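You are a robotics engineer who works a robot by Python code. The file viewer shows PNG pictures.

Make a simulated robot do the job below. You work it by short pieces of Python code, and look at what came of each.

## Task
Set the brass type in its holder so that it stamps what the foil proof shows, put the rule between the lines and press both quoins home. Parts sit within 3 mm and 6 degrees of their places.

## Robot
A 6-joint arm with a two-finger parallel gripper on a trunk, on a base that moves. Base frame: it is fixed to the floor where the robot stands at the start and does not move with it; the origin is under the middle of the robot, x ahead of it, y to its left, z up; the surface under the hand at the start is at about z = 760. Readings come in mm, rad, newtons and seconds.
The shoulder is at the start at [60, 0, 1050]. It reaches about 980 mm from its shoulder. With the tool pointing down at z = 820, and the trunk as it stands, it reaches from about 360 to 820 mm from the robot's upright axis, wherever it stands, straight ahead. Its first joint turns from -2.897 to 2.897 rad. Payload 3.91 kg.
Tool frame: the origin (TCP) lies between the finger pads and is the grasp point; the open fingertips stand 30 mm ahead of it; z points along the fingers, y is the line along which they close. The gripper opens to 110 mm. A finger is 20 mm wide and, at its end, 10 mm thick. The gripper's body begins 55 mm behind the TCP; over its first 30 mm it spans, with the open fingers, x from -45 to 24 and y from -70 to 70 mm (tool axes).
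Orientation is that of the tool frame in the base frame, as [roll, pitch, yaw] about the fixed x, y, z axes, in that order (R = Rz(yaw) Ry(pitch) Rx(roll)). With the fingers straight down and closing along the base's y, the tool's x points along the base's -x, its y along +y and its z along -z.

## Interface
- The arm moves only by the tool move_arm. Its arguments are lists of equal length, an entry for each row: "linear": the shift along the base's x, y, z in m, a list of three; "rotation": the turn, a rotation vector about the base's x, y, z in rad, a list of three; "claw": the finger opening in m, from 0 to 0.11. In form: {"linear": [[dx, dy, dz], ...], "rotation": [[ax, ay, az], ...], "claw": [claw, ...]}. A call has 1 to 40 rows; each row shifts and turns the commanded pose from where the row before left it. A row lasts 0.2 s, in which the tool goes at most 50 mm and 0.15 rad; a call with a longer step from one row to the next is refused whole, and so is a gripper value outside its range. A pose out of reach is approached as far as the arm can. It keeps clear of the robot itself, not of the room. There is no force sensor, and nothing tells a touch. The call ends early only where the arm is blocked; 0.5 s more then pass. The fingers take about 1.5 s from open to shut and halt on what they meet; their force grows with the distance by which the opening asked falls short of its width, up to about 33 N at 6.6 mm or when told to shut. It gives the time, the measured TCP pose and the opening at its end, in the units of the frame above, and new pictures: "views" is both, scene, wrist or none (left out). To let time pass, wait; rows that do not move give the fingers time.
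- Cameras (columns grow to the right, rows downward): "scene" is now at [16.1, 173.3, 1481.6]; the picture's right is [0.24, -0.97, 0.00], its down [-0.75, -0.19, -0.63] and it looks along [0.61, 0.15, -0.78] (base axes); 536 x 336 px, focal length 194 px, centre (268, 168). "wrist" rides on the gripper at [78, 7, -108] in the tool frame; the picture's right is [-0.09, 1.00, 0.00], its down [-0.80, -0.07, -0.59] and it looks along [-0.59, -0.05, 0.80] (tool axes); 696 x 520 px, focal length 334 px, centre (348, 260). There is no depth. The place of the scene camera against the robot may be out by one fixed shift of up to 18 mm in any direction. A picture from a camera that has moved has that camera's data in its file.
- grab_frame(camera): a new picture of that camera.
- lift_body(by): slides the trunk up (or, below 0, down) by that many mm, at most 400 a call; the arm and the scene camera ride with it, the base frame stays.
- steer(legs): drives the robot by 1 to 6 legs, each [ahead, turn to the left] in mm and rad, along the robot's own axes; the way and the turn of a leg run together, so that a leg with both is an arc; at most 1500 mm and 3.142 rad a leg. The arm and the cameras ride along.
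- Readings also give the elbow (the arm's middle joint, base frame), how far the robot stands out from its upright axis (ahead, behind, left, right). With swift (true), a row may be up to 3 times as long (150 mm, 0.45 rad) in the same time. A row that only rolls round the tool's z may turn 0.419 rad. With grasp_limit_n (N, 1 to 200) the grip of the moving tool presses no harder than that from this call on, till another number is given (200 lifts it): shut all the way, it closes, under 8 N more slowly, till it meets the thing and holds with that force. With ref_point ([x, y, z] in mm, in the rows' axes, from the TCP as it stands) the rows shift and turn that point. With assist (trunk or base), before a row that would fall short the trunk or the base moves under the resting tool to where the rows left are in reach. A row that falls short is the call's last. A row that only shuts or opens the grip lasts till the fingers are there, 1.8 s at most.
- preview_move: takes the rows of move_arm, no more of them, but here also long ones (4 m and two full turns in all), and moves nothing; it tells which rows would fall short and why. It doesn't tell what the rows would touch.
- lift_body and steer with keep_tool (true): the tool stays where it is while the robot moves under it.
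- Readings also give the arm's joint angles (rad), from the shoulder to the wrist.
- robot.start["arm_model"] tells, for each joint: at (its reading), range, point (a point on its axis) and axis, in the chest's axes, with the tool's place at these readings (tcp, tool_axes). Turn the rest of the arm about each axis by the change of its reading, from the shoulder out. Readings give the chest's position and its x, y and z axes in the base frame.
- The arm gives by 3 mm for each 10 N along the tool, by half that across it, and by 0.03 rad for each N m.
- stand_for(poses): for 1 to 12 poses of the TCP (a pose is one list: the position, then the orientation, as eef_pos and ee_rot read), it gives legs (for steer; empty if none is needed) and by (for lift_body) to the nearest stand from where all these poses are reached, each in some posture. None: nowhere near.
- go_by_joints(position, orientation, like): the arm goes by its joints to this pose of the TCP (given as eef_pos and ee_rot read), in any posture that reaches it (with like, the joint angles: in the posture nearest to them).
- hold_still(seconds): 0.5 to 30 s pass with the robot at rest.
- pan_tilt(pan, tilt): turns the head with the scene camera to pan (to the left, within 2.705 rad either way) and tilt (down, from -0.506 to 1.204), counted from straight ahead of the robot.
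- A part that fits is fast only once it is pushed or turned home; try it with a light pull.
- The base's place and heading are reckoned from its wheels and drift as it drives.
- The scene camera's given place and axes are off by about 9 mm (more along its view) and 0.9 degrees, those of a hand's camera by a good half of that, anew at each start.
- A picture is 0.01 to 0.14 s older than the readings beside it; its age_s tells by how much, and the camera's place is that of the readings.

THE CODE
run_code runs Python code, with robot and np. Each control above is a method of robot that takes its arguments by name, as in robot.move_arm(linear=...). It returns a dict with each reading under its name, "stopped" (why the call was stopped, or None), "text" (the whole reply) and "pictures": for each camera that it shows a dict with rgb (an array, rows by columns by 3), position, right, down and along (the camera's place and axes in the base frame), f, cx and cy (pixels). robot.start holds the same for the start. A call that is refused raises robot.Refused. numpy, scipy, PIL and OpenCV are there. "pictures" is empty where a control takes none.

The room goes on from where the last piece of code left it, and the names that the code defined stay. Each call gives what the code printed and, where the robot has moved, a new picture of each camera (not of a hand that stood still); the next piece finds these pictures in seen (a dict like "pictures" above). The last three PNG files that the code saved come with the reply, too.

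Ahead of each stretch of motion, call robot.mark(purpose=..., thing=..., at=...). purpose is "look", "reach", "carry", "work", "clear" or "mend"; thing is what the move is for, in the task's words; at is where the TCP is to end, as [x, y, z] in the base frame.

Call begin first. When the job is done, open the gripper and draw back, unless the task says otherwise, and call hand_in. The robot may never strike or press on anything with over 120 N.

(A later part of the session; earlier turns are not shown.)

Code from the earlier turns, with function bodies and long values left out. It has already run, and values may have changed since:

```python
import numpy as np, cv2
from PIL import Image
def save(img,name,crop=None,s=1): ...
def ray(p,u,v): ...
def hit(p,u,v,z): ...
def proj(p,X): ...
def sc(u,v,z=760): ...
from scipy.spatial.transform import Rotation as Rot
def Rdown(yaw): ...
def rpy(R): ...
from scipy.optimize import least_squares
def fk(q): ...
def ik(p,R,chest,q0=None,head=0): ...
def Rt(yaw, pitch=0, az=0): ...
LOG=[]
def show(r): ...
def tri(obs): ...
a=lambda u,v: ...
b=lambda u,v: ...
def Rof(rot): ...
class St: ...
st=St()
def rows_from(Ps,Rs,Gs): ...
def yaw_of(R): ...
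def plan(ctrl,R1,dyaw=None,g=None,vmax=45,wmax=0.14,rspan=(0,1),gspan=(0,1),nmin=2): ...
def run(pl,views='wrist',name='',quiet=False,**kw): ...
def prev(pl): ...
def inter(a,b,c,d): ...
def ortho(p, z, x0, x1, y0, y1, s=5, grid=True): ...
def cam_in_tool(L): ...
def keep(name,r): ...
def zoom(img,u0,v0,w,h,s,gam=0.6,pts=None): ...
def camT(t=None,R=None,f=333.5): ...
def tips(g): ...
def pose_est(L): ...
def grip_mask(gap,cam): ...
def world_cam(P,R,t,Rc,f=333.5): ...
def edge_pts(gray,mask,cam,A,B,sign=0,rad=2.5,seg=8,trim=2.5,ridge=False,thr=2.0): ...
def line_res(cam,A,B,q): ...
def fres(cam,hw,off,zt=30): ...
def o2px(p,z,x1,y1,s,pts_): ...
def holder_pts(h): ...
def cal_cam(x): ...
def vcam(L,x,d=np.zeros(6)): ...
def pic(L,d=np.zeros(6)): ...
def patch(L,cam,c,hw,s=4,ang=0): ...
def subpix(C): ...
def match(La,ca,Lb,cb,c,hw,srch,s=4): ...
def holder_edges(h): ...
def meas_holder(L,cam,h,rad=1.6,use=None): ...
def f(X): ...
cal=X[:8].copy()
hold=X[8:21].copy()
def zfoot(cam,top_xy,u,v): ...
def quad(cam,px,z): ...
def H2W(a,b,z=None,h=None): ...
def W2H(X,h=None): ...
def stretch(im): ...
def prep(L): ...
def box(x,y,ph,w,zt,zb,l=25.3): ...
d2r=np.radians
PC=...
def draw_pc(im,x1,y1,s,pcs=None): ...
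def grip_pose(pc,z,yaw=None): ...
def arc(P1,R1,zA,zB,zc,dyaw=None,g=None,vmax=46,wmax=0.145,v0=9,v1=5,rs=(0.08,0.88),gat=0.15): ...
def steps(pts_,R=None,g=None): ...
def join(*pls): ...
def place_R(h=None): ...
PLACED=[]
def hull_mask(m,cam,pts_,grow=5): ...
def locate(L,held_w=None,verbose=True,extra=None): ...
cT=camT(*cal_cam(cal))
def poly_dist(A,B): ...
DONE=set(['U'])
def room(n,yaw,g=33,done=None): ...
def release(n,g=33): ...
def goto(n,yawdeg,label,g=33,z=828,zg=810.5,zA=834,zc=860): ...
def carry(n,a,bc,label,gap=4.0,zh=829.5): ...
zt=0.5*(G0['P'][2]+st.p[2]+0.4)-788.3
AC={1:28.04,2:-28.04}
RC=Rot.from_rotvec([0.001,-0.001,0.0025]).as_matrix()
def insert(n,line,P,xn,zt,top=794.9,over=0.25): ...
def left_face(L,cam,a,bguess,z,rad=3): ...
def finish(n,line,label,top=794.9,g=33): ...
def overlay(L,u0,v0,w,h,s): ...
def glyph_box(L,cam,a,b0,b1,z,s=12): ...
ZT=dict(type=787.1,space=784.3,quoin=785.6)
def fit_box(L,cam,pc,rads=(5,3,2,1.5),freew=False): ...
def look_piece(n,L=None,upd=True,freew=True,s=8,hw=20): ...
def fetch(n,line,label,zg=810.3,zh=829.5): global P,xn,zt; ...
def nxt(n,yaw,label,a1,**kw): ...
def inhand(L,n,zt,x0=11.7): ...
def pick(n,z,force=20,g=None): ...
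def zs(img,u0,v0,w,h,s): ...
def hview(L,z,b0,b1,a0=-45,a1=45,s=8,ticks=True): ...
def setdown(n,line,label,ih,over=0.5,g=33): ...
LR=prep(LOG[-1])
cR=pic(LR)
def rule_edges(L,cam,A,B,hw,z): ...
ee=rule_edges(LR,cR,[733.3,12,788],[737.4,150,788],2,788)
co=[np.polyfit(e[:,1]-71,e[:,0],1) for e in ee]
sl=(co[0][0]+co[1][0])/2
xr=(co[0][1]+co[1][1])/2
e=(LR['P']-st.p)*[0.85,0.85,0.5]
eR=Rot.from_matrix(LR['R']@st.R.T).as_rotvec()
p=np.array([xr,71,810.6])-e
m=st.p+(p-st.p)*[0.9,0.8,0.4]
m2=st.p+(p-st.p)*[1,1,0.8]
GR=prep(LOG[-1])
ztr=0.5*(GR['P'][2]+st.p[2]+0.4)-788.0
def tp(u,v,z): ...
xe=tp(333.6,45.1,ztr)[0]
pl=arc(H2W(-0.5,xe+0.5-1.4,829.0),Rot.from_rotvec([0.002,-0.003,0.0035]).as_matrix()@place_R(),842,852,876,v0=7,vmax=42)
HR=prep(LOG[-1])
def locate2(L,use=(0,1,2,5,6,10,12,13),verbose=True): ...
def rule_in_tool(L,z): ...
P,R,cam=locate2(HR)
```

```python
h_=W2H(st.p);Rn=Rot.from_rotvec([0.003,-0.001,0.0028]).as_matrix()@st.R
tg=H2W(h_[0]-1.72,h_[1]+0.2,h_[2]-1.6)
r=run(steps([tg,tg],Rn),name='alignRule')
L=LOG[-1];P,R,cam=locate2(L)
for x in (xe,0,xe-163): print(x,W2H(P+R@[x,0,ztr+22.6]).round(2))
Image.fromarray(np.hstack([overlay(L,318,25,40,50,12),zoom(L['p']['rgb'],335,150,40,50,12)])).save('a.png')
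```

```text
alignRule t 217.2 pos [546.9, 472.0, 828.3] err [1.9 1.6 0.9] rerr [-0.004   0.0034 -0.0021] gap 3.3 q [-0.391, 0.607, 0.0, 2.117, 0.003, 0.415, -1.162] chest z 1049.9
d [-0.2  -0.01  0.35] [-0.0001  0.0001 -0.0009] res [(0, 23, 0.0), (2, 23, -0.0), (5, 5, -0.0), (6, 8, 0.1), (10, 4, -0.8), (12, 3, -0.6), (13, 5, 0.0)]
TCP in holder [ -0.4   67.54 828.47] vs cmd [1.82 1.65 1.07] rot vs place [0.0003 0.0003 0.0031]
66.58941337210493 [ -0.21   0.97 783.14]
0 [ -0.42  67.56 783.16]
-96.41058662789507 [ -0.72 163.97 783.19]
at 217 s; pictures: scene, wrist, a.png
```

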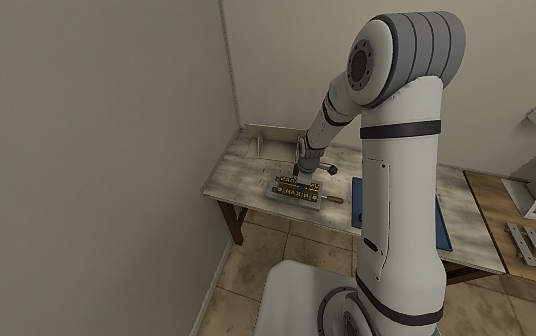

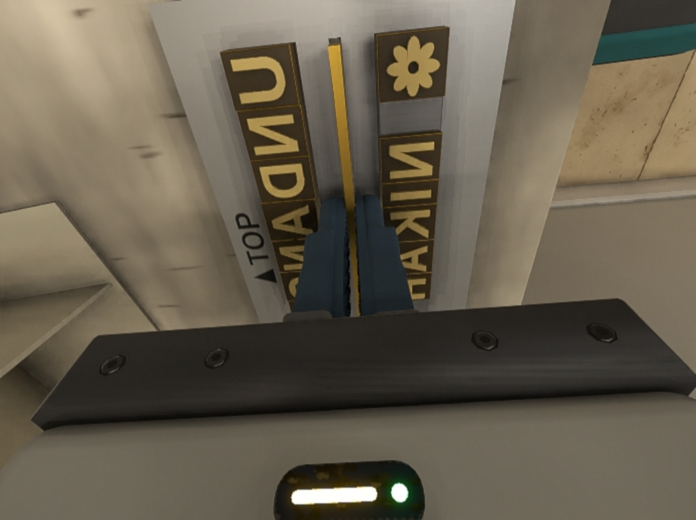

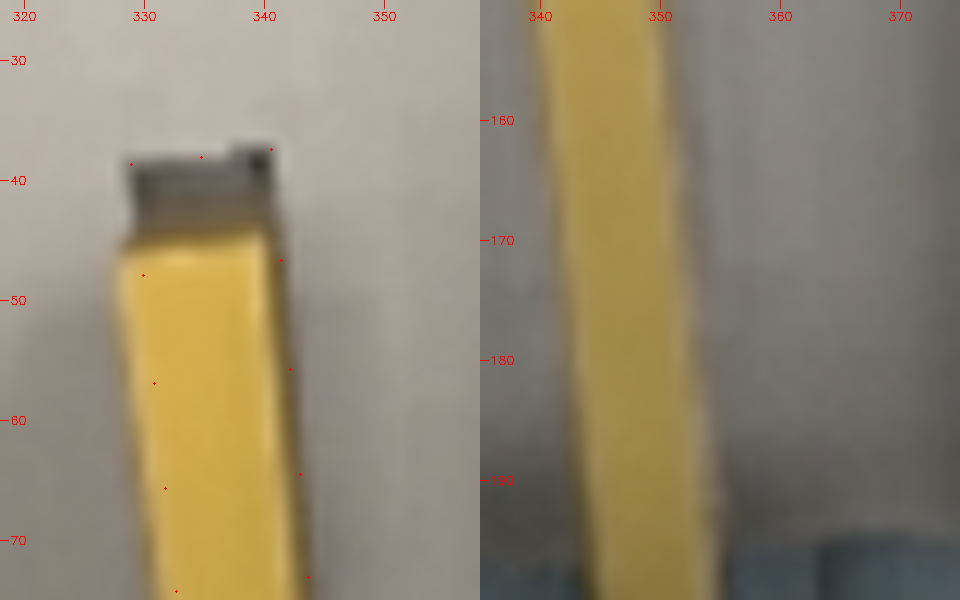

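```python
h_=W2H(st.p);Rn=Rot.from_rotvec([0,0,-0.002]).as_matrix()@st.R
r=run(steps([H2W(h_[0]+0.42,h_[1]-0.25,h_[2]-dz) for dz in (0.8,2.2,4,6)],Rn),name='enterRule')
L=LOG[-1];P,R,cam=locate2(L,use=(0,1,2,5,6,13))
for x in (xe,0,xe-163): print(x,W2H(P+R@[x,0,ztr+22.6]).round(2))
print(rule_in_tool(L,ztr))
Image.fromarray(np.hstack([overlay(L,318,25,40,40,10),zoom(L['p']['rgb'],335,160,40,40,10)])).save('a.png')
```

```text
enterRule t 218.2 pos [546.1, 471.9, 824.3] err [0.7 1.8 2.9] rerr [ 0.007   0.0043 -0.    ] gap 3.2 q [-0.386, 0.618, 0.0, 2.117, 0.024, 0.401, -1.187] chest z 1050.0
d [ 0.95  0.42 -0.13] [-0.0003 -0.0002 -0.0012] res [(0, 23, 0.0), (2, 23, -0.0), (5, 5, 0.0), (6, 9, -0.0), (13, 5, -0.0)]
TCP in holder [  0.04  66.95 824.16] vs cmd [1.84 1.31 2.76] rot vs place [ 0.0106 -0.0008  0.003 ]
66.58941337210493 [  0.26   0.84 778.14]
0 [  0.06  67.43 778.85]
-96.41058662789507 [ -0.22 163.83 779.87]
(array([[-0.00292397, -1.61919096],
       [-0.00402367,  2.24476501]]), [np.float64(66.58941337210491)])
at 218 s; pictures: scene, wrist, a.png
```

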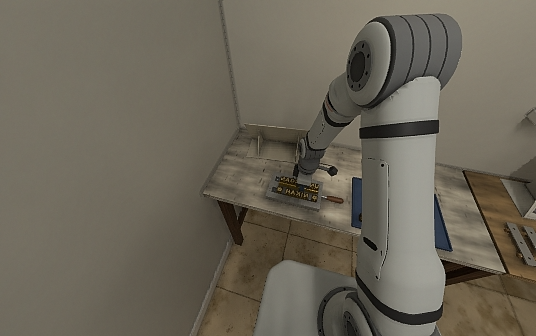

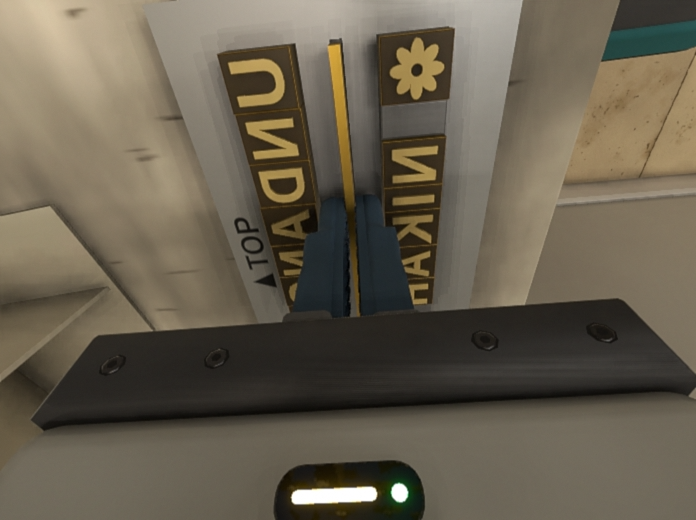

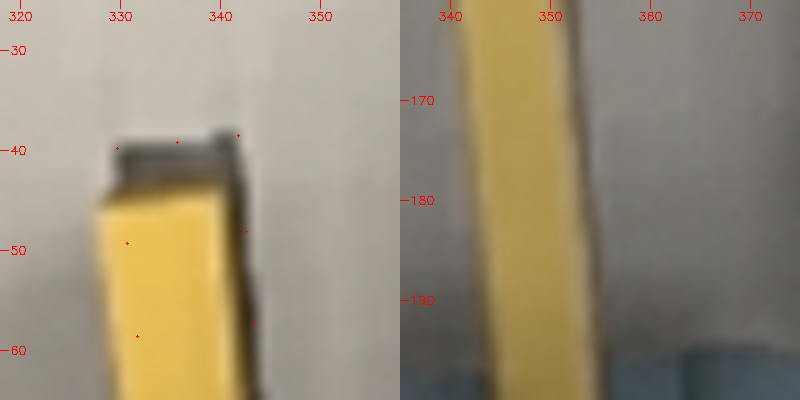

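```python
h_=W2H(st.p);Rn=Rot.from_rotvec([0,0,-0.0015]).as_matrix()@st.R
r=run(steps([H2W(h_[0],h_[1]-0.6,h_[2]+0.4),H2W(h_[0],h_[1]-1.1,h_[2])],Rn),name='slideRule')
L=LOG[-1];P,R,cam=locate2(L,use=(0,1,2,5,6,13))
for x in (xe,0,xe-163): print(x,W2H(P+R@[x,0,ztr+22.6]).round(2))
print(rule_in_tool(L,ztr))
Image.fromarray(np.hstack([overlay(L,318,25,40,40,10),zoom(L['p']['rgb'],335,160,40,40,10)])).save('a.png')
```

```text
slideRule t 219.1 pos [547.8, 472.0, 823.1] err [2.5 3.  1.7] rerr [-0.002   0.0033 -0.0006] gap 3.3 q [-0.389, 0.621, 0.0, 2.115, 0.002, 0.403, -1.164] chest z 1049.9
d [-0.6  -0.11  0.52] [-0.0004 -0.0001 -0.0009] res [(0, 23, 0.0), (2, 23, 0.0), (5, 5, -0.0), (6, 9, -0.0), (13, 5, -0.0)]
TCP in holder [  0.07  66.5  822.86] vs cmd [1.87 1.96 1.46] rot vs place [ 0.0018 -0.0002  0.0023]
66.58941337210493 [  0.23  -0.   777.43]
0 [  0.08  66.59 777.56]
-96.41058662789507 [ -0.14 163.   777.73]
(array([[-0.00134122, -1.63353664],
       [-0.00202284,  2.17603887]]), [np.float64(66.58941337210491)])
at 219 s; pictures: scene, wrist, a.png
```

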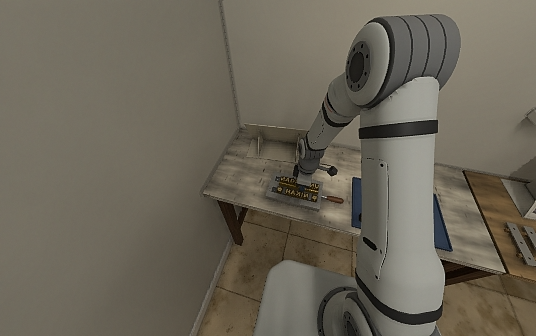

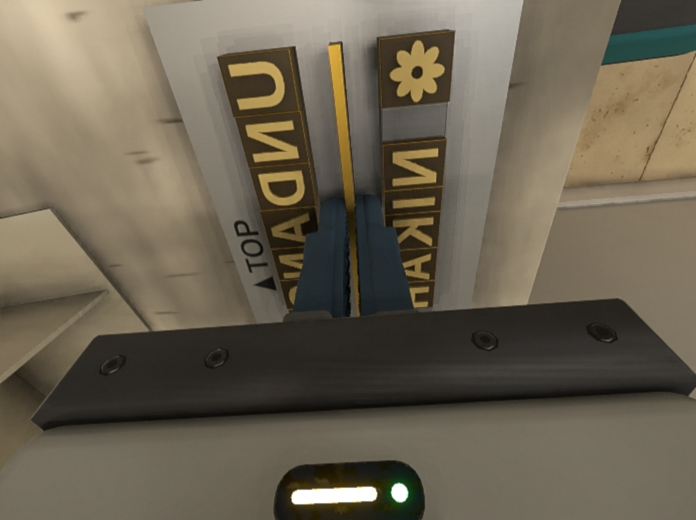

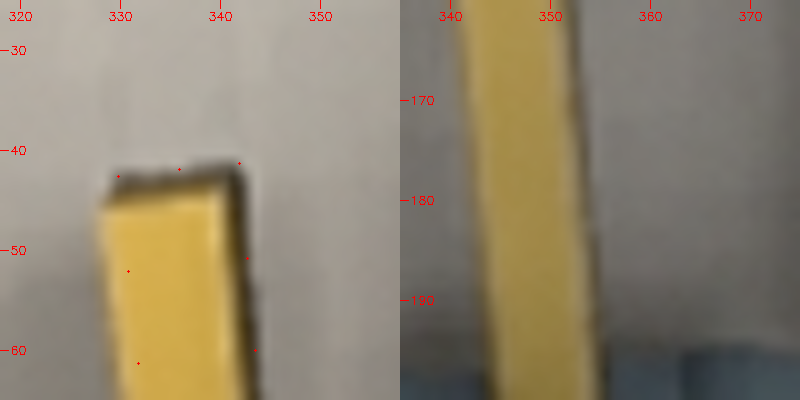

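```python
h_=W2H(st.p)
r=run(steps([H2W(h_[0],h_[1]+0.3,z) for z in (819.5,817.3,815.2)]),name='seatRule')
L=LOG[-1];P,R,cam=locate2(L,use=(0,1,2,5,6,13))
for x in (xe,0,xe-163): print(x,W2H(P+R@[x,0,ztr]).round(2))
print(rule_in_tool(L,ztr))
Image.fromarray(np.hstack([overlay(L,318,25,40,40,10),zoom(L['p']['rgb'],280,180,140,70,6)[:400]])).save('a.png')
```

```text
seatRule t 219.9 pos [547.3, 470.3, 818.8] err [1.9 1.  3.6] rerr [-0.011   0.0058 -0.0016] gap 3.3 q [-0.393, 0.634, 0.0, 2.112, -0.017, 0.4, -1.141] chest z 1050.1
d [-0.19  0.25 -0.01] [-0.0002 -0.0003  0.0007] res [(0, 24, 0.0), (2, 23, -0.0), (5, 5, 0.0), (6, 9, 0.0), (13, 5, 0.0)]
TCP in holder [ -0.    66.83 818.56] vs cmd [1.8  1.99 3.36] rot vs place [-0.0075  0.0009  0.0016]
66.58941337210493 [  0.09   0.07 796.36]
0 [ -0.02  66.66 795.86]
-96.41058662789507 [ -0.17 163.07 795.13]
(array([[-0.00010361, -1.62743422],
       [-0.00019451,  2.05583214]]), [np.float64(66.56227432303565)])
at 220 s; pictures: scene, wrist, a.png
```

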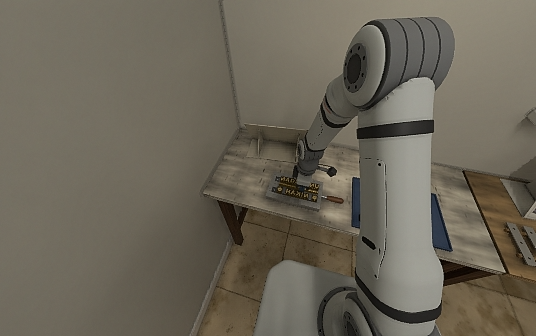

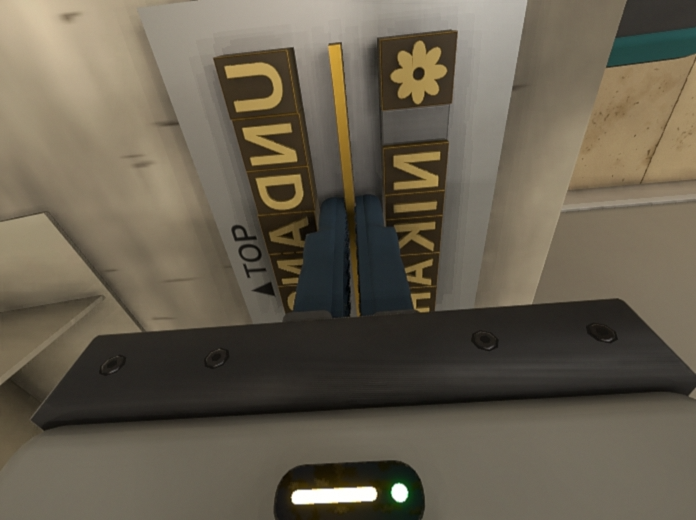

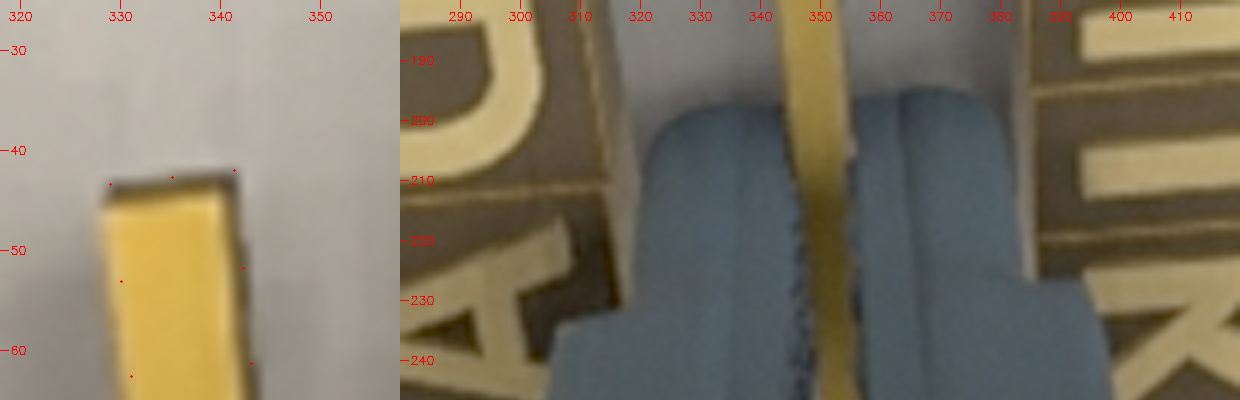

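```python
robot.mark(purpose="clear",thing="the rule",at=(st.p+[0,0,22]).round(1).tolist())
pz=st.p+[0,0,2.0]
r=run(join(steps([pz]),steps([pz],g=7.0)),name='relRule')
L=LOG[-1];P,R,cam=locate2(L,use=(0,1,2,5,6,13))
assert r['finger_gap']>5.5
ims=zoom(L['p']['rgb'],280,20,140,220,3)
RULE_HULL=[H2W(sa*2.5,b_,z) for sa in(-1,1) for b_ in (0,164) for z in (781,796)]
PC['Qa'].update(x=636.8,y=184.4,ph=0.0,w=21)
goto('Qa',90,"the first quoin",g=33,z=826,zg=808.3,zA=836,zc=862)
LQa=LOG[-1];a2=look_piece('Qa',s=12,hw=22)
Image.fromarray(np.hstack([ims[:528],a2,zoom(LQa['p']['rgb'],315,155,70,66,8,gam=0.45)])).save('a.png')
```

```text
relRule t 220.8 pos [547.1, 469.9, 818.5] err [1.7 0.6 1.3] rerr [-0.0012 -0.0017 -0.0016] gap 6.5 q [-0.387, 0.63, 0.0, 2.121, 0.003, 0.386, -1.166] chest z 1049.9
d [-0.33 -0.1  -0.41] [-0.0002  0.      0.0016] res [(0, 19, 0.0), (2, 23, -0.0), (5, 4, -0.1), (6, 9, -0.0), (13, 5, 0.1)]
TCP in holder [ -0.3   65.37 818.23] vs cmd [1.5  0.53 1.03] rot vs place [ 0.0034 -0.0063  0.0037]
overQa t 223.3 pos [638.3, 185.4, 826.7] err [1.5 0.  0.7] rerr [0.002  0.0036 0.0008] gap 32.6 q [0.229, 0.714, 0.0, 1.874, 0.003, 0.557, -1.806] chest z 1050.0
Qa was 636.8 184.4 0.0 now [637.98 184.43] -1.2 w 19.7 33 0.47
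at 223 s; pictures: scene, wrist, a.png
```

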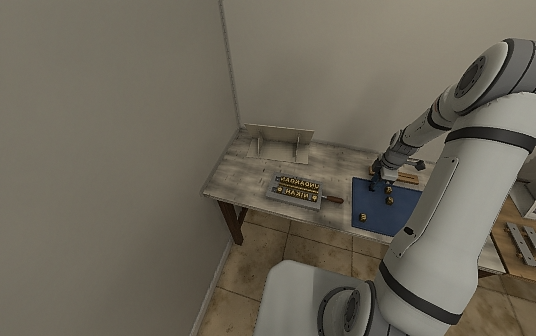

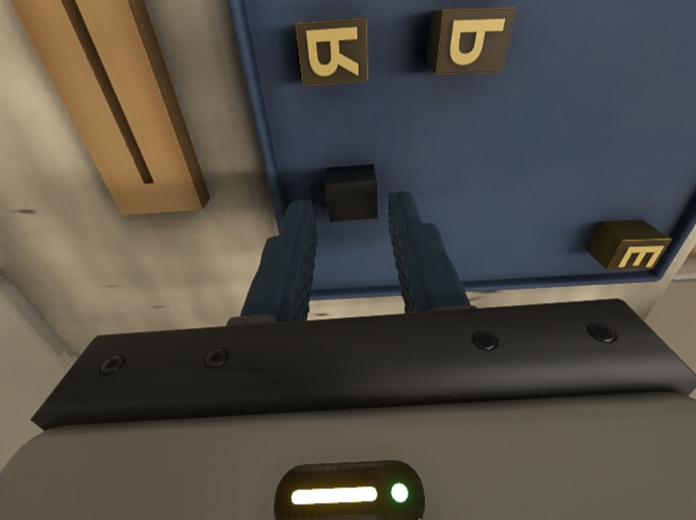

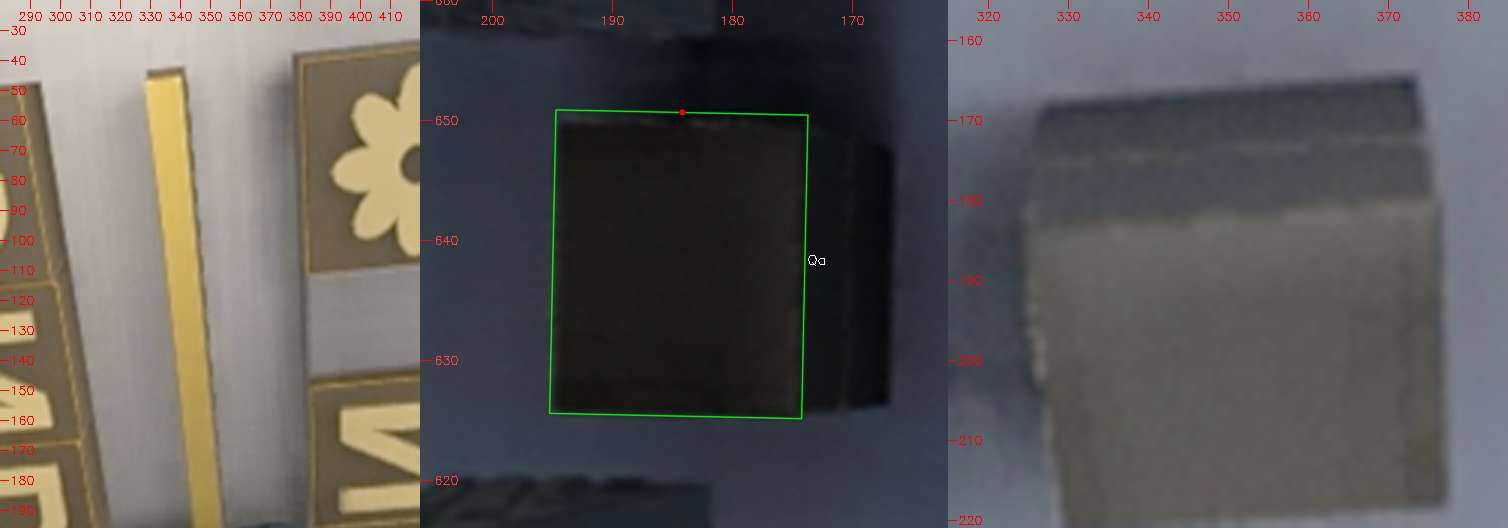

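```python
PC['Qa'].update(x=637.65,y=184.55,ph=d2r(-0.7),w=20.4)
def fetchQ(n,line,label):
    global zt,P,R
    y0=yaw_of(st.R)
    r=pick(n,807.9,force=200);G=prep(LOG[-1]);zt=0.5*(G['P'][2]+st.p[2]+0.6)-ZT['quoin'];DONE.add(n)
    assert 21<r['finger_gap']<26.5
    robot.mark(purpose="carry",thing=label,at=H2W(AC[line],177.2,822).round(1).tolist())
    r=run(arc(H2W(AC[line]-0.8,175.9+1.3-1.4,828.0),RC@place_R(),836,850,872,dyaw=np.pi/2-y0),name='hov'+n)
    L=LOG[-1];P,R,cam=locate(L,20.4,extra=[RULE_HULL]);print('zt',zt,inhand(G,n,zt),inhand(L,n,zt))
    Image.fromarray(np.hstack([zoom(G['p']['rgb'],310,172,80,78,8,gam=0.45),overlay(L,300,160,100,104,6)])).save('a.png')
fetchQ('Qa',1,"the first quoin to the pin of the far line")
```

```text
gripQa t 224.8 pos [638.2, 185.8, 808.0] err [1.7 0.3 0.7] rerr [ 0.002   0.0036 -0.003 ] gap 23.8 q [0.225, 0.752, 0.0, 1.869, 0.002, 0.522, -1.791] chest z 1049.9
hovQa t 228.1 pos [579.0, 581.6, 829.3] err [1.2 2.3 1.3] rerr [ 0.004   0.0024 -0.0053] gap 23.8 q [-0.562, 0.719, 0.0, 1.855, 0.005, 0.567, -0.988] chest z 1050.0
d [0.64 0.1  0.05] [-0.0001  0.0001 -0.0008] res [(0, 17, -0.0), (2, 18, 0.0), (3, 5, 0.1), (12, 2, -0.1), (14, 2, -0.2), (15, 2, -0.1)]
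TCP in holder [ 28.66 178.01 829.26] vs cmd [1.42 2.21 1.26] rot vs place [ 0.0039  0.0015 -0.003 ]
zt 22.212636027993426 [12.90898388 12.84046633         nan] [12.83144323 12.8385151          nan]
at 228 s; pictures: scene, wrist, a.png
```

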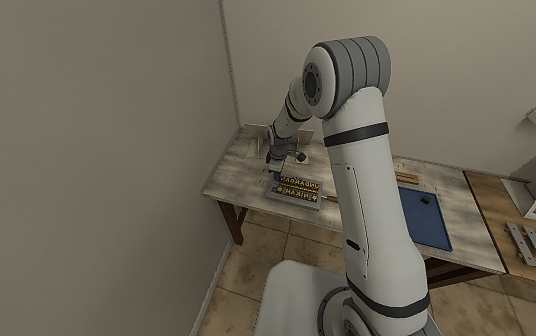

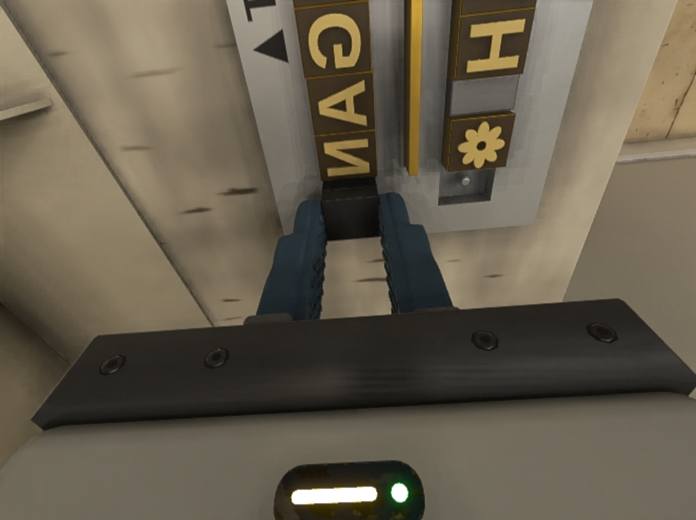

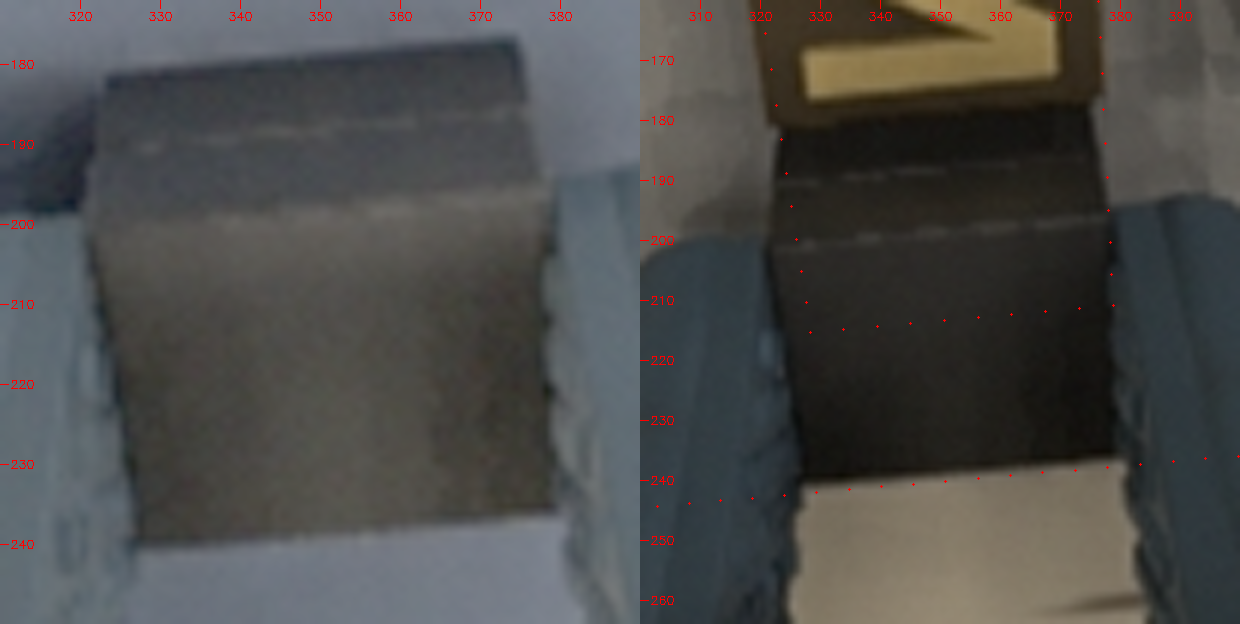

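```python
zb=(lambda d:(cT['position']+d*(12.85-cT['position'][0])/d[0]))(ray(cT,349,179.1));print('lower edge',zb)
def qstate(n,name=''):
    L=LOG[-1];P,R,cam=locate(L,20.4,verbose=False,extra=[RULE_HULL]);ih=inhand(L,n,zt,12.6);hp=W2H(P)
    print(name,'TCP',hp.round(2),'vs cmd',(hp-W2H(st.p)).round(2),'rot',Rot.from_matrix(R@place_R().T).as_rotvec().round(4),'inhand',ih.round(2),'top z',round(hp[2]-zt,2),'centre',W2H(P+R@[ih[0]-10.2,0,zt+20]).round(2),'gap',L['gap'])
    return hp,ih
h_=W2H(st.p);a_=h_[0]-0.55
robot.mark(purpose="work",thing="press the first quoin home",at=H2W(28.04,178.5,814.6).round(1).tolist())
r=run(steps([H2W(a_,h_[1]-0.3,826),H2W(a_,h_[1]-0.3,823),H2W(a_,h_[1]-0.2,820.8),H2W(a_,h_[1]+0.4,820.3),H2W(a_,h_[1]+0.4,817.5),H2W(a_,h_[1]+0.4,814.5),H2W(a_,h_[1]+0.4,811.5),H2W(a_,h_[1]+0.4,809)]),name='pressQa')
hp,ih=qstate('Qa')
Image.fromarray(overlay(LOG[-1],300,160,100,104,6)).save('a.png')
```

```text
lower edge [12.85        0.10337193 41.97354518]
pressQa t 229.8 pos [578.4, 580.3, 815.1] err [1.2 0.5 6.1] rerr [ 0.002   0.0025 -0.0053] gap 23.8 q [-0.562, 0.747, 0.0, 1.852, 0.005, 0.543, -0.988] chest z 1049.3
 TCP [ 28.17 177.3  815.72] vs cmd [1.48 1.1  6.72] rot [ 0.0024  0.0016 -0.0029] inhand [12.87 12.85 12.45] top z 793.51 centre [ 28.09 174.73 773.51] gap 23.8
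at 230 s; pictures: scene, wrist, a.png
```

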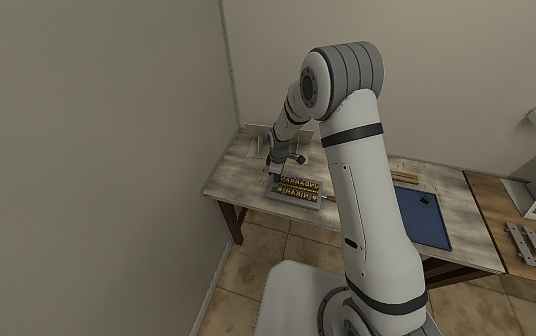

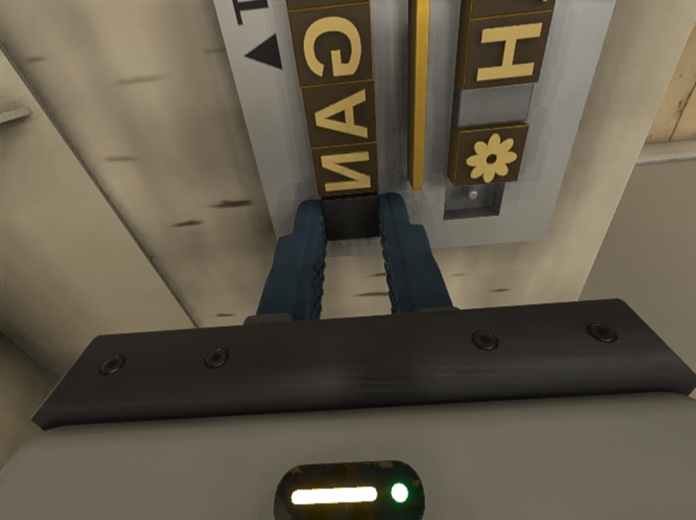

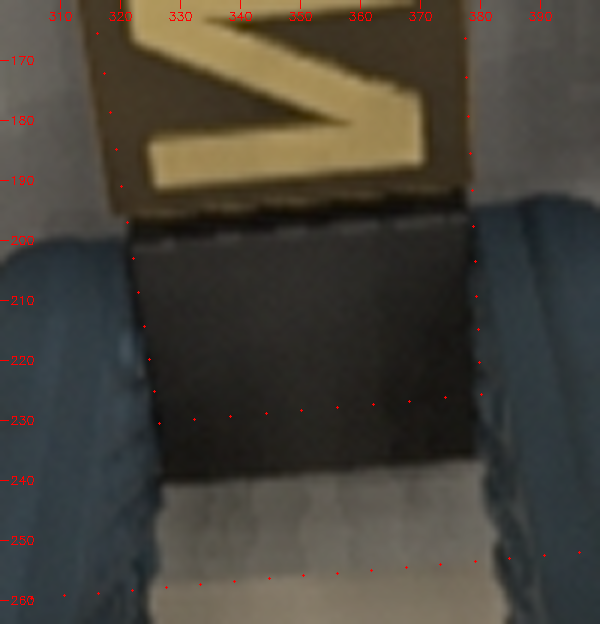

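```python
h_=W2H(st.p)
r=run(steps([H2W(h_[0],h_[1]+0.3,z) for z in (806,803.5,803.5)]),name='pressQa2')
hp,ih=qstate('Qa')
```

```text
pressQa2 t 230.6 pos [578.3, 580.4, 815.0] err [ 1.1  0.3 11.5] rerr [-0.001  -0.0006 -0.0063] gap 23.8 q [-0.562, 0.75, 0.0, 1.85, 0.0, 0.543, -0.983] chest z 1051.2
 TCP [ 28.09 177.45 815.67] vs cmd [ 1.4   0.95 12.17] rot [ 0.0001 -0.0007 -0.0032] inhand [12.87 12.83 12.5 ] top z 793.45 centre [ 28.11 174.78 773.45] gap 23.8
at 231 s; pictures: scene, wrist
```

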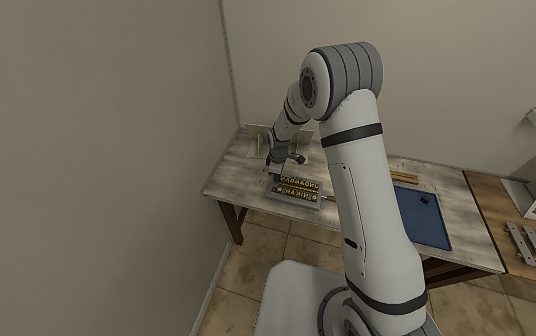

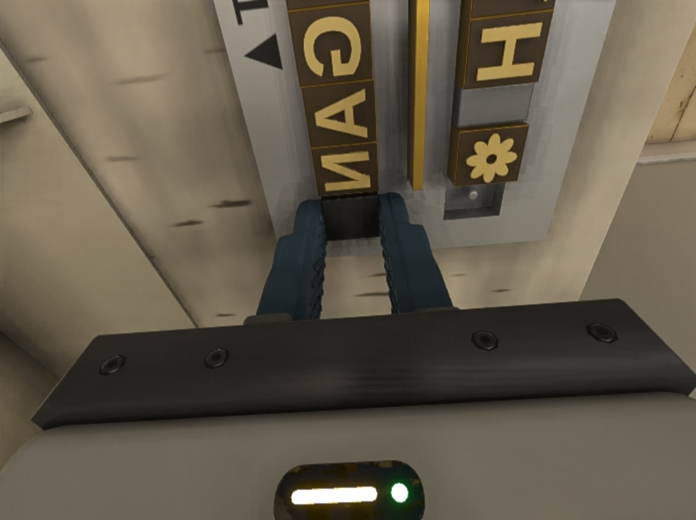

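```python
h_=W2H(st.p)
robot.mark(purpose="work",thing="light pull on the first quoin",at=H2W(28.04,177.4,815.7).round(1).tolist())
r=run(steps([H2W(h_[0],h_[1]-0.3,z) for z in (809,814,816.6,816.6)]),name='pullQa')
hp,ih=qstate('Qa')
```

```text
pullQa t 231.5 pos [578.4, 580.3, 815.0] err [ 1.2  0.5 -1.6] rerr [ 0.001  -0.0007 -0.0063] gap 23.8 q [-0.562, 0.744, 0.0, 1.857, 0.003, 0.541, -0.984] chest z 1049.8
 TCP [ 28.13 177.34 815.71] vs cmd [ 1.44  1.14 -0.89] rot [ 0.0016 -0.0001 -0.0034] inhand [12.87 12.83 12.45] top z 793.5 centre [ 28.13 174.74 773.5 ] gap 23.8
at 232 s; pictures: scene, wrist
```

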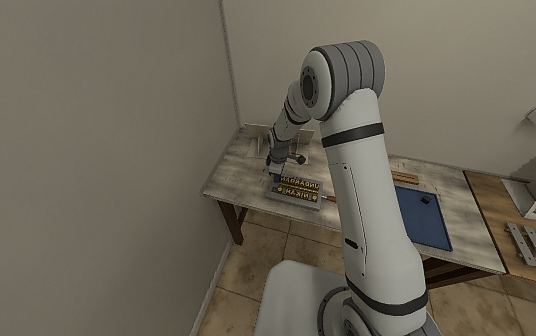

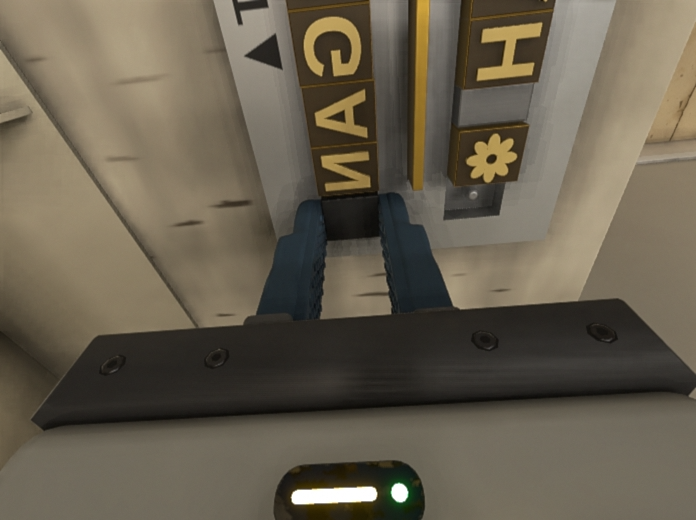

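```python
def releaseQ(label):
    robot.mark(purpose="clear",thing=label,at=(st.p+[0,0,20]).round(1).tolist())
    pz=st.p+[0,0,-2.0]
    run(join(steps([pz]),steps([pz],g=32)),name='relQ',quiet=True)
    L=LOG[-1];locate(L,20.4,extra=[RULE_HULL],verbose=False);return L
LQ1=releaseQ("the first quoin")
PLACED.append((28.04,175.9,20.4,793))
goto('Qb',-33,"the second quoin",g=33,z=826,zg=808.3,zA=836,zc=864)
LQb=LOG[-1];PC['Qb']['w']=20.4;a2=look_piece('Qb',s=12,hw=22)
Image.fromarray(np.hstack([hview(LQ1,793.3,120,200,s=6)[:528],a2])).save('a.png')
```

```text
overQb t 236.6 pos [632.2, -18.9, 825.9] err [ 1.8  1.  -0.1] rerr [ 0.0052  0.0014 -0.001 ] gap 32.5 q [0.574, 0.843, 0.0, 1.588, 0.005, 0.712, -0.009] chest z 1050.2
Qb was 629.5 -19.4 57.1 now [628.48 -18.49] 56.4 w 20.6 34 0.33
at 237 s; pictures: scene, wrist, a.png
```

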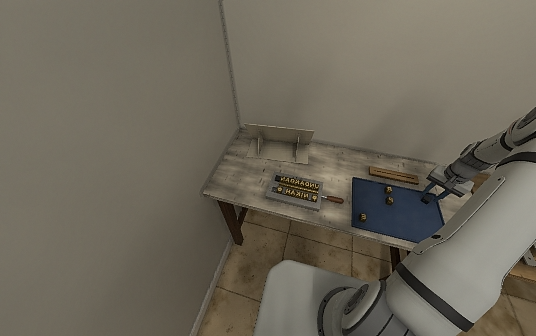

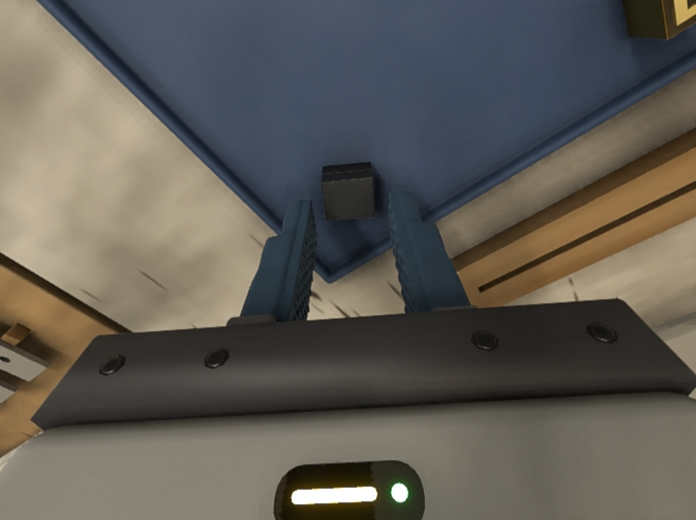

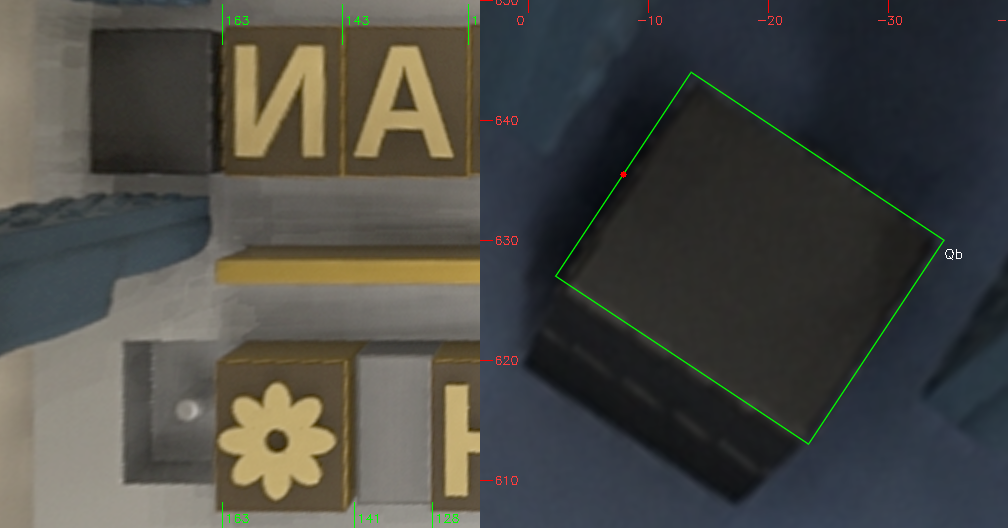

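```python
def fetchQ(n,line,label):
    global zt,P,R
    y0=yaw_of(st.R)
    r=pick(n,807.9,force=200);G=prep(LOG[-1]);zt=0.5*(G['P'][2]+st.p[2]+0.6)-ZT['quoin'];DONE.add(n)
    assert 21<r['finger_gap']<26.5
    robot.mark(purpose="carry",thing=label,at=H2W(AC[line],177.2,822).round(1).tolist())
    r=run(arc(H2W(AC[line]-1.2,176.8,828.0),RC@place_R(),836,850,872,dyaw=np.pi/2-y0),name='hov'+n)
    L=LOG[-1];P,R,cam=locate(L,20.4,extra=[RULE_HULL]);print('zt',zt,inhand(G,n,zt),inhand(L,n,zt))
    Image.fromarray(np.hstack([zoom(G['p']['rgb'],310,172,80,78,8,gam=0.45),overlay(L,300,160,100,104,6)])).save('a.png')
fetchQ('Qb',2,"the second quoin to the pin of the near line")
hp,ih=qstate('Qb')
```

```text
gripQb t 237.8 pos [630.4, -18.8, 809.0] err [1.5 0.6 1.1] rerr [ 0.0055 -0.0001 -0.0034] gap 23.5 q [0.574, 0.873, 0.0, 1.592, 0.005, 0.681, 0.005] chest z 1050.1
hovQb t 242.4 pos [522.8, 583.7, 829.8] err [1.5 1.6 1.8] rerr [-0.003   0.0027 -0.0043] gap 23.4 q [-0.63, 0.651, 0.0, 2.011, -0.002, 0.482, -0.915] chest z 1050.2
d [-0.53  0.15  0.74] [-0.0002 -0.0001  0.0003] res [(0, 22, 0.0), (2, 15, -0.0), (3, 4, -0.0)]
TCP in holder [-28.79 178.21 829.05] vs cmd [0.45 1.41 1.05] rot vs place [-0.0027  0.0016 -0.0012]
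zt 23.00342563825086 [        nan 11.21667966 12.16491975] [11.02130557 11.21667966 11.92031638]
 TCP [-28.79 178.21 829.05] vs cmd [0.45 1.41 1.05] rot [-0.0027  0.0016 -0.0012] inhand [11.03 11.2  12.09] top z 806.04 centre [-28.86 177.26 786.05] gap 23.4
at 242 s; pictures: scene, wrist, a.png
```

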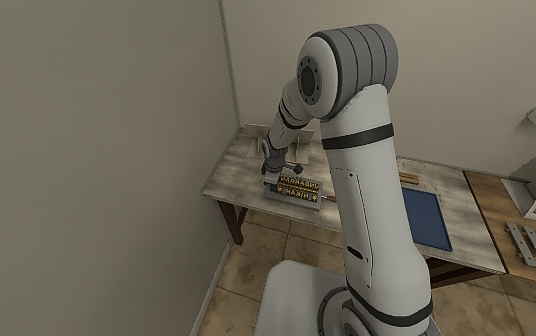

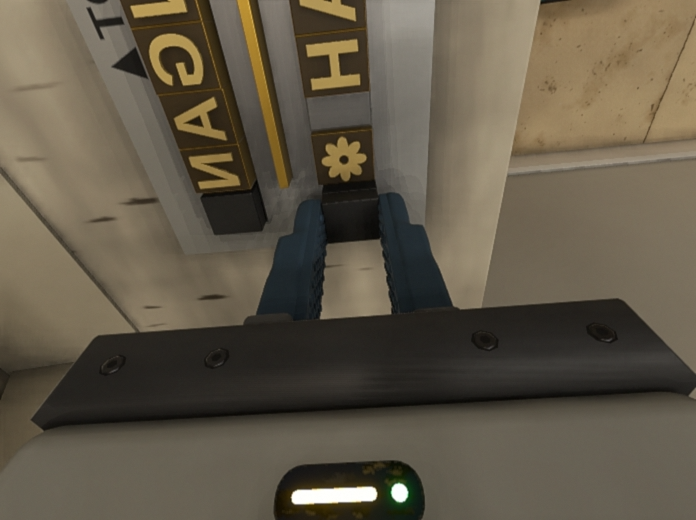

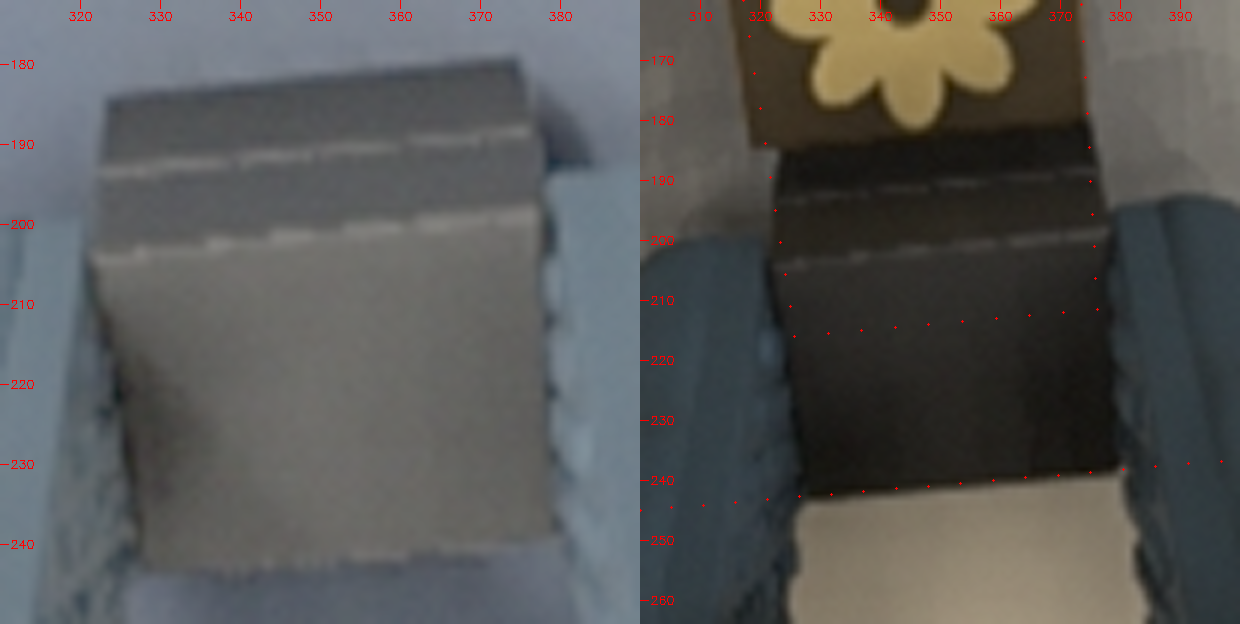

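```python
h_=W2H(st.p);a_=h_[0]+0.7;b_=h_[1]-2.2
robot.mark(purpose="work",thing="press the second quoin home",at=H2W(-28.04,176.3,815.5).round(1).tolist())
r=run(steps([H2W(a_,b_,826.5),H2W(a_,b_,824),H2W(a_,b_,821.5),H2W(a_,b_+0.2,819.8)]),name='enterQb')
hp,ih=qstate('Qb')
assert hp[2]<822.3
r=run(steps([H2W(a_,b_+0.4,z) for z in (817,814,811,808,805,805)]),name='pressQb')
hp,ih=qstate('Qb')
Image.fromarray(overlay(LOG[-1],300,160,100,104,5)).save('a.png')
```

```text
enterQb t 243.4 pos [523.5, 579.7, 820.5] err [ 1.5 -0.3  0.7] rerr [-0.0029  0.0037 -0.0043] gap 23.4 q [-0.625, 0.668, 0.0, 2.012, 0.0, 0.464, -0.922] chest z 1050.1
 TCP [-27.73 175.46 820.87] vs cmd [0.81 0.66 1.07] rot [-0.0013  0.002  -0.0011] inhand [11.   11.32   nan] top z 797.86 centre [-27.81 174.6  777.86] gap 23.4
pressQb t 244.7 pos [522.5, 581.0, 815.1] err [ 0.5  0.8 10.1] rerr [-0.0039  0.0037 -0.0043] gap 23.4 q [-0.625, 0.686, 0.0, 2.004, 0.0, 0.457, -0.92] chest z 1049.6
 TCP [-28.07 176.47 815.35] vs cmd [ 0.47  1.47 10.35] rot [-0.0032  0.0015 -0.0006] inhand [11.   11.71 12.77] top z 792.35 centre [-28.13 175.52 772.35] gap 23.4
at 245 s; pictures: scene, wrist, a.png
```

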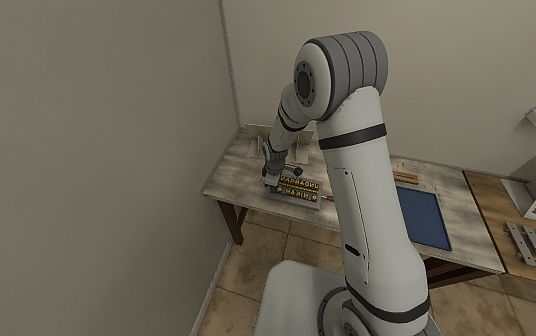

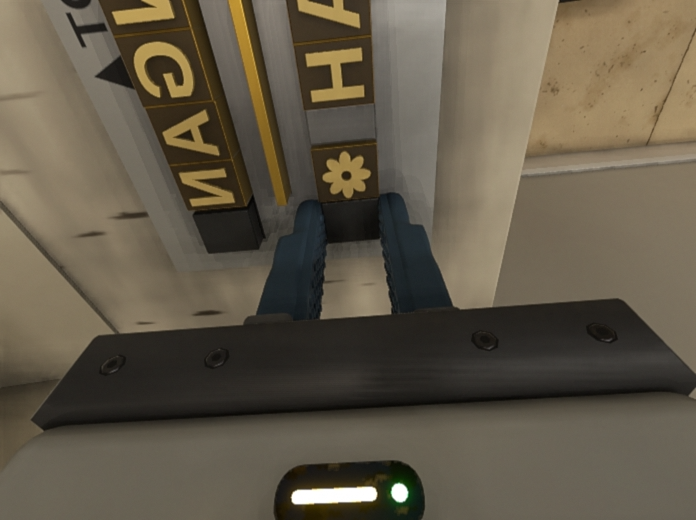

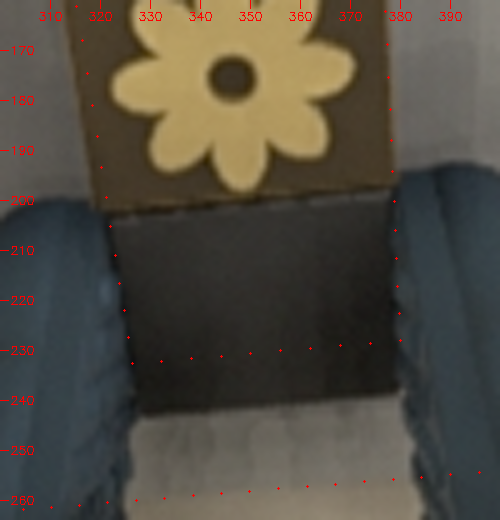

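```python
h_=W2H(st.p)
robot.mark(purpose="work",thing="light pull on the second quoin",at=H2W(-28.04,176.5,815.4).round(1).tolist())
r=run(steps([H2W(h_[0],h_[1],z) for z in (809,814,816.6,816.6)]),name='pullQb')
hp,ih=qstate('Qb')
```

```text
pullQb t 245.7 pos [522.6, 581.0, 815.1] err [ 0.6  0.8 -1.5] rerr [-0.0039  0.0057 -0.0043] gap 23.4 q [-0.625, 0.681, 0.0, 2.009, 0.0, 0.457, -0.922] chest z 1049.8
 TCP [-27.96 176.34 815.43] vs cmd [ 0.58  1.34 -1.17] rot [-0.0035  0.0036 -0.001 ] inhand [11.   11.71 12.79] top z 792.43 centre [-28.11 175.39 772.43] gap 23.4
at 246 s; pictures: scene, wrist
```

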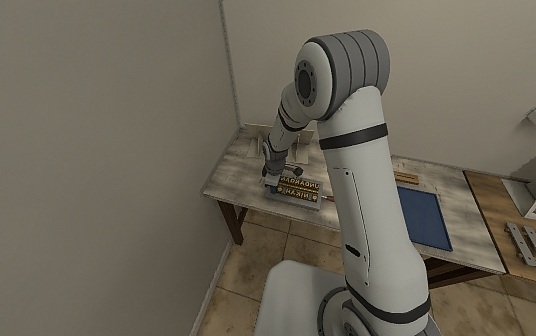

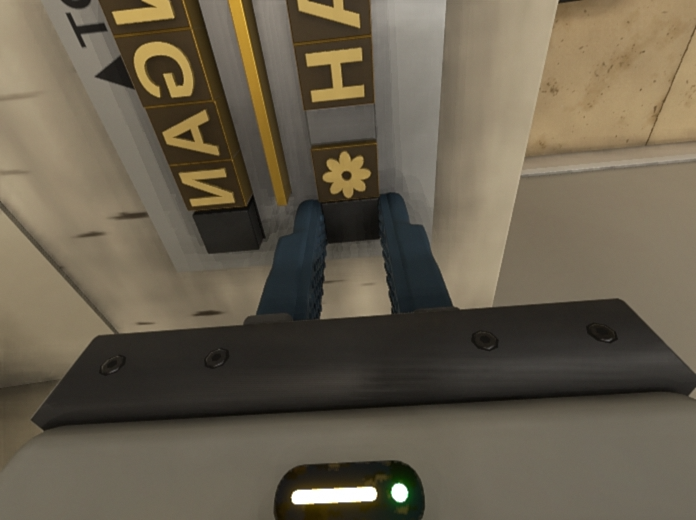

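```python
LQ2=releaseQ("the second quoin")
PLACED.append((-28.04,175.9,20.4,793))
pe=np.array([546,465,925.])
robot.mark(purpose="clear",thing="the finished holder",at=pe.tolist())
pl=join(steps([st.p+[0,0,8],st.p+[0,0,24]]));st_p=st.p.copy()
st.p=pl[0][-1];pl2=plan([st.p+[0,0,60],pe],place_R(),g=110,gspan=(0.15,1),vmax=40);st.p=st_p
pl=join(pl,pl2);pl=join(pl,([pe],[place_R()],[110]))
r=run(pl,name='final')
LF=LOG[-1];P,R,cam=locate(LF,extra=[RULE_HULL])
im=hview(LF,794.3,-25,210,a0=-72,a1=72,s=5.5)
Image.fromarray(im).save('a.png')
Image.fromarray(hview(LF,794.3,-25,210,a0=-72,a1=72,s=4,ticks=False)[:,::-1].copy()).save('b.png')
```

```text
final t 248.5 pos [547.2, 467.2, 925.5] err [1.2 2.2 0.5] rerr [ 0.0031  0.0025 -0.0008] gap 109.9 q [-0.379, 0.398, 0.0, 2.098, 0.005, 0.649, -1.175] chest z 1050.0
d [-0.42 -0.63  0.62] [-0.0006  0.0003  0.    ] res [(0, 22, 0.1), (1, 7, -0.0), (2, 22, 0.1), (3, 9, -0.1)]
TCP in holder [  0.21  62.01 926.33] vs cmd [1.23 1.47 1.33] rot vs place [0.0023 0.004  0.    ]
at 248 s; pictures: scene, wrist, a.png, b.png
```

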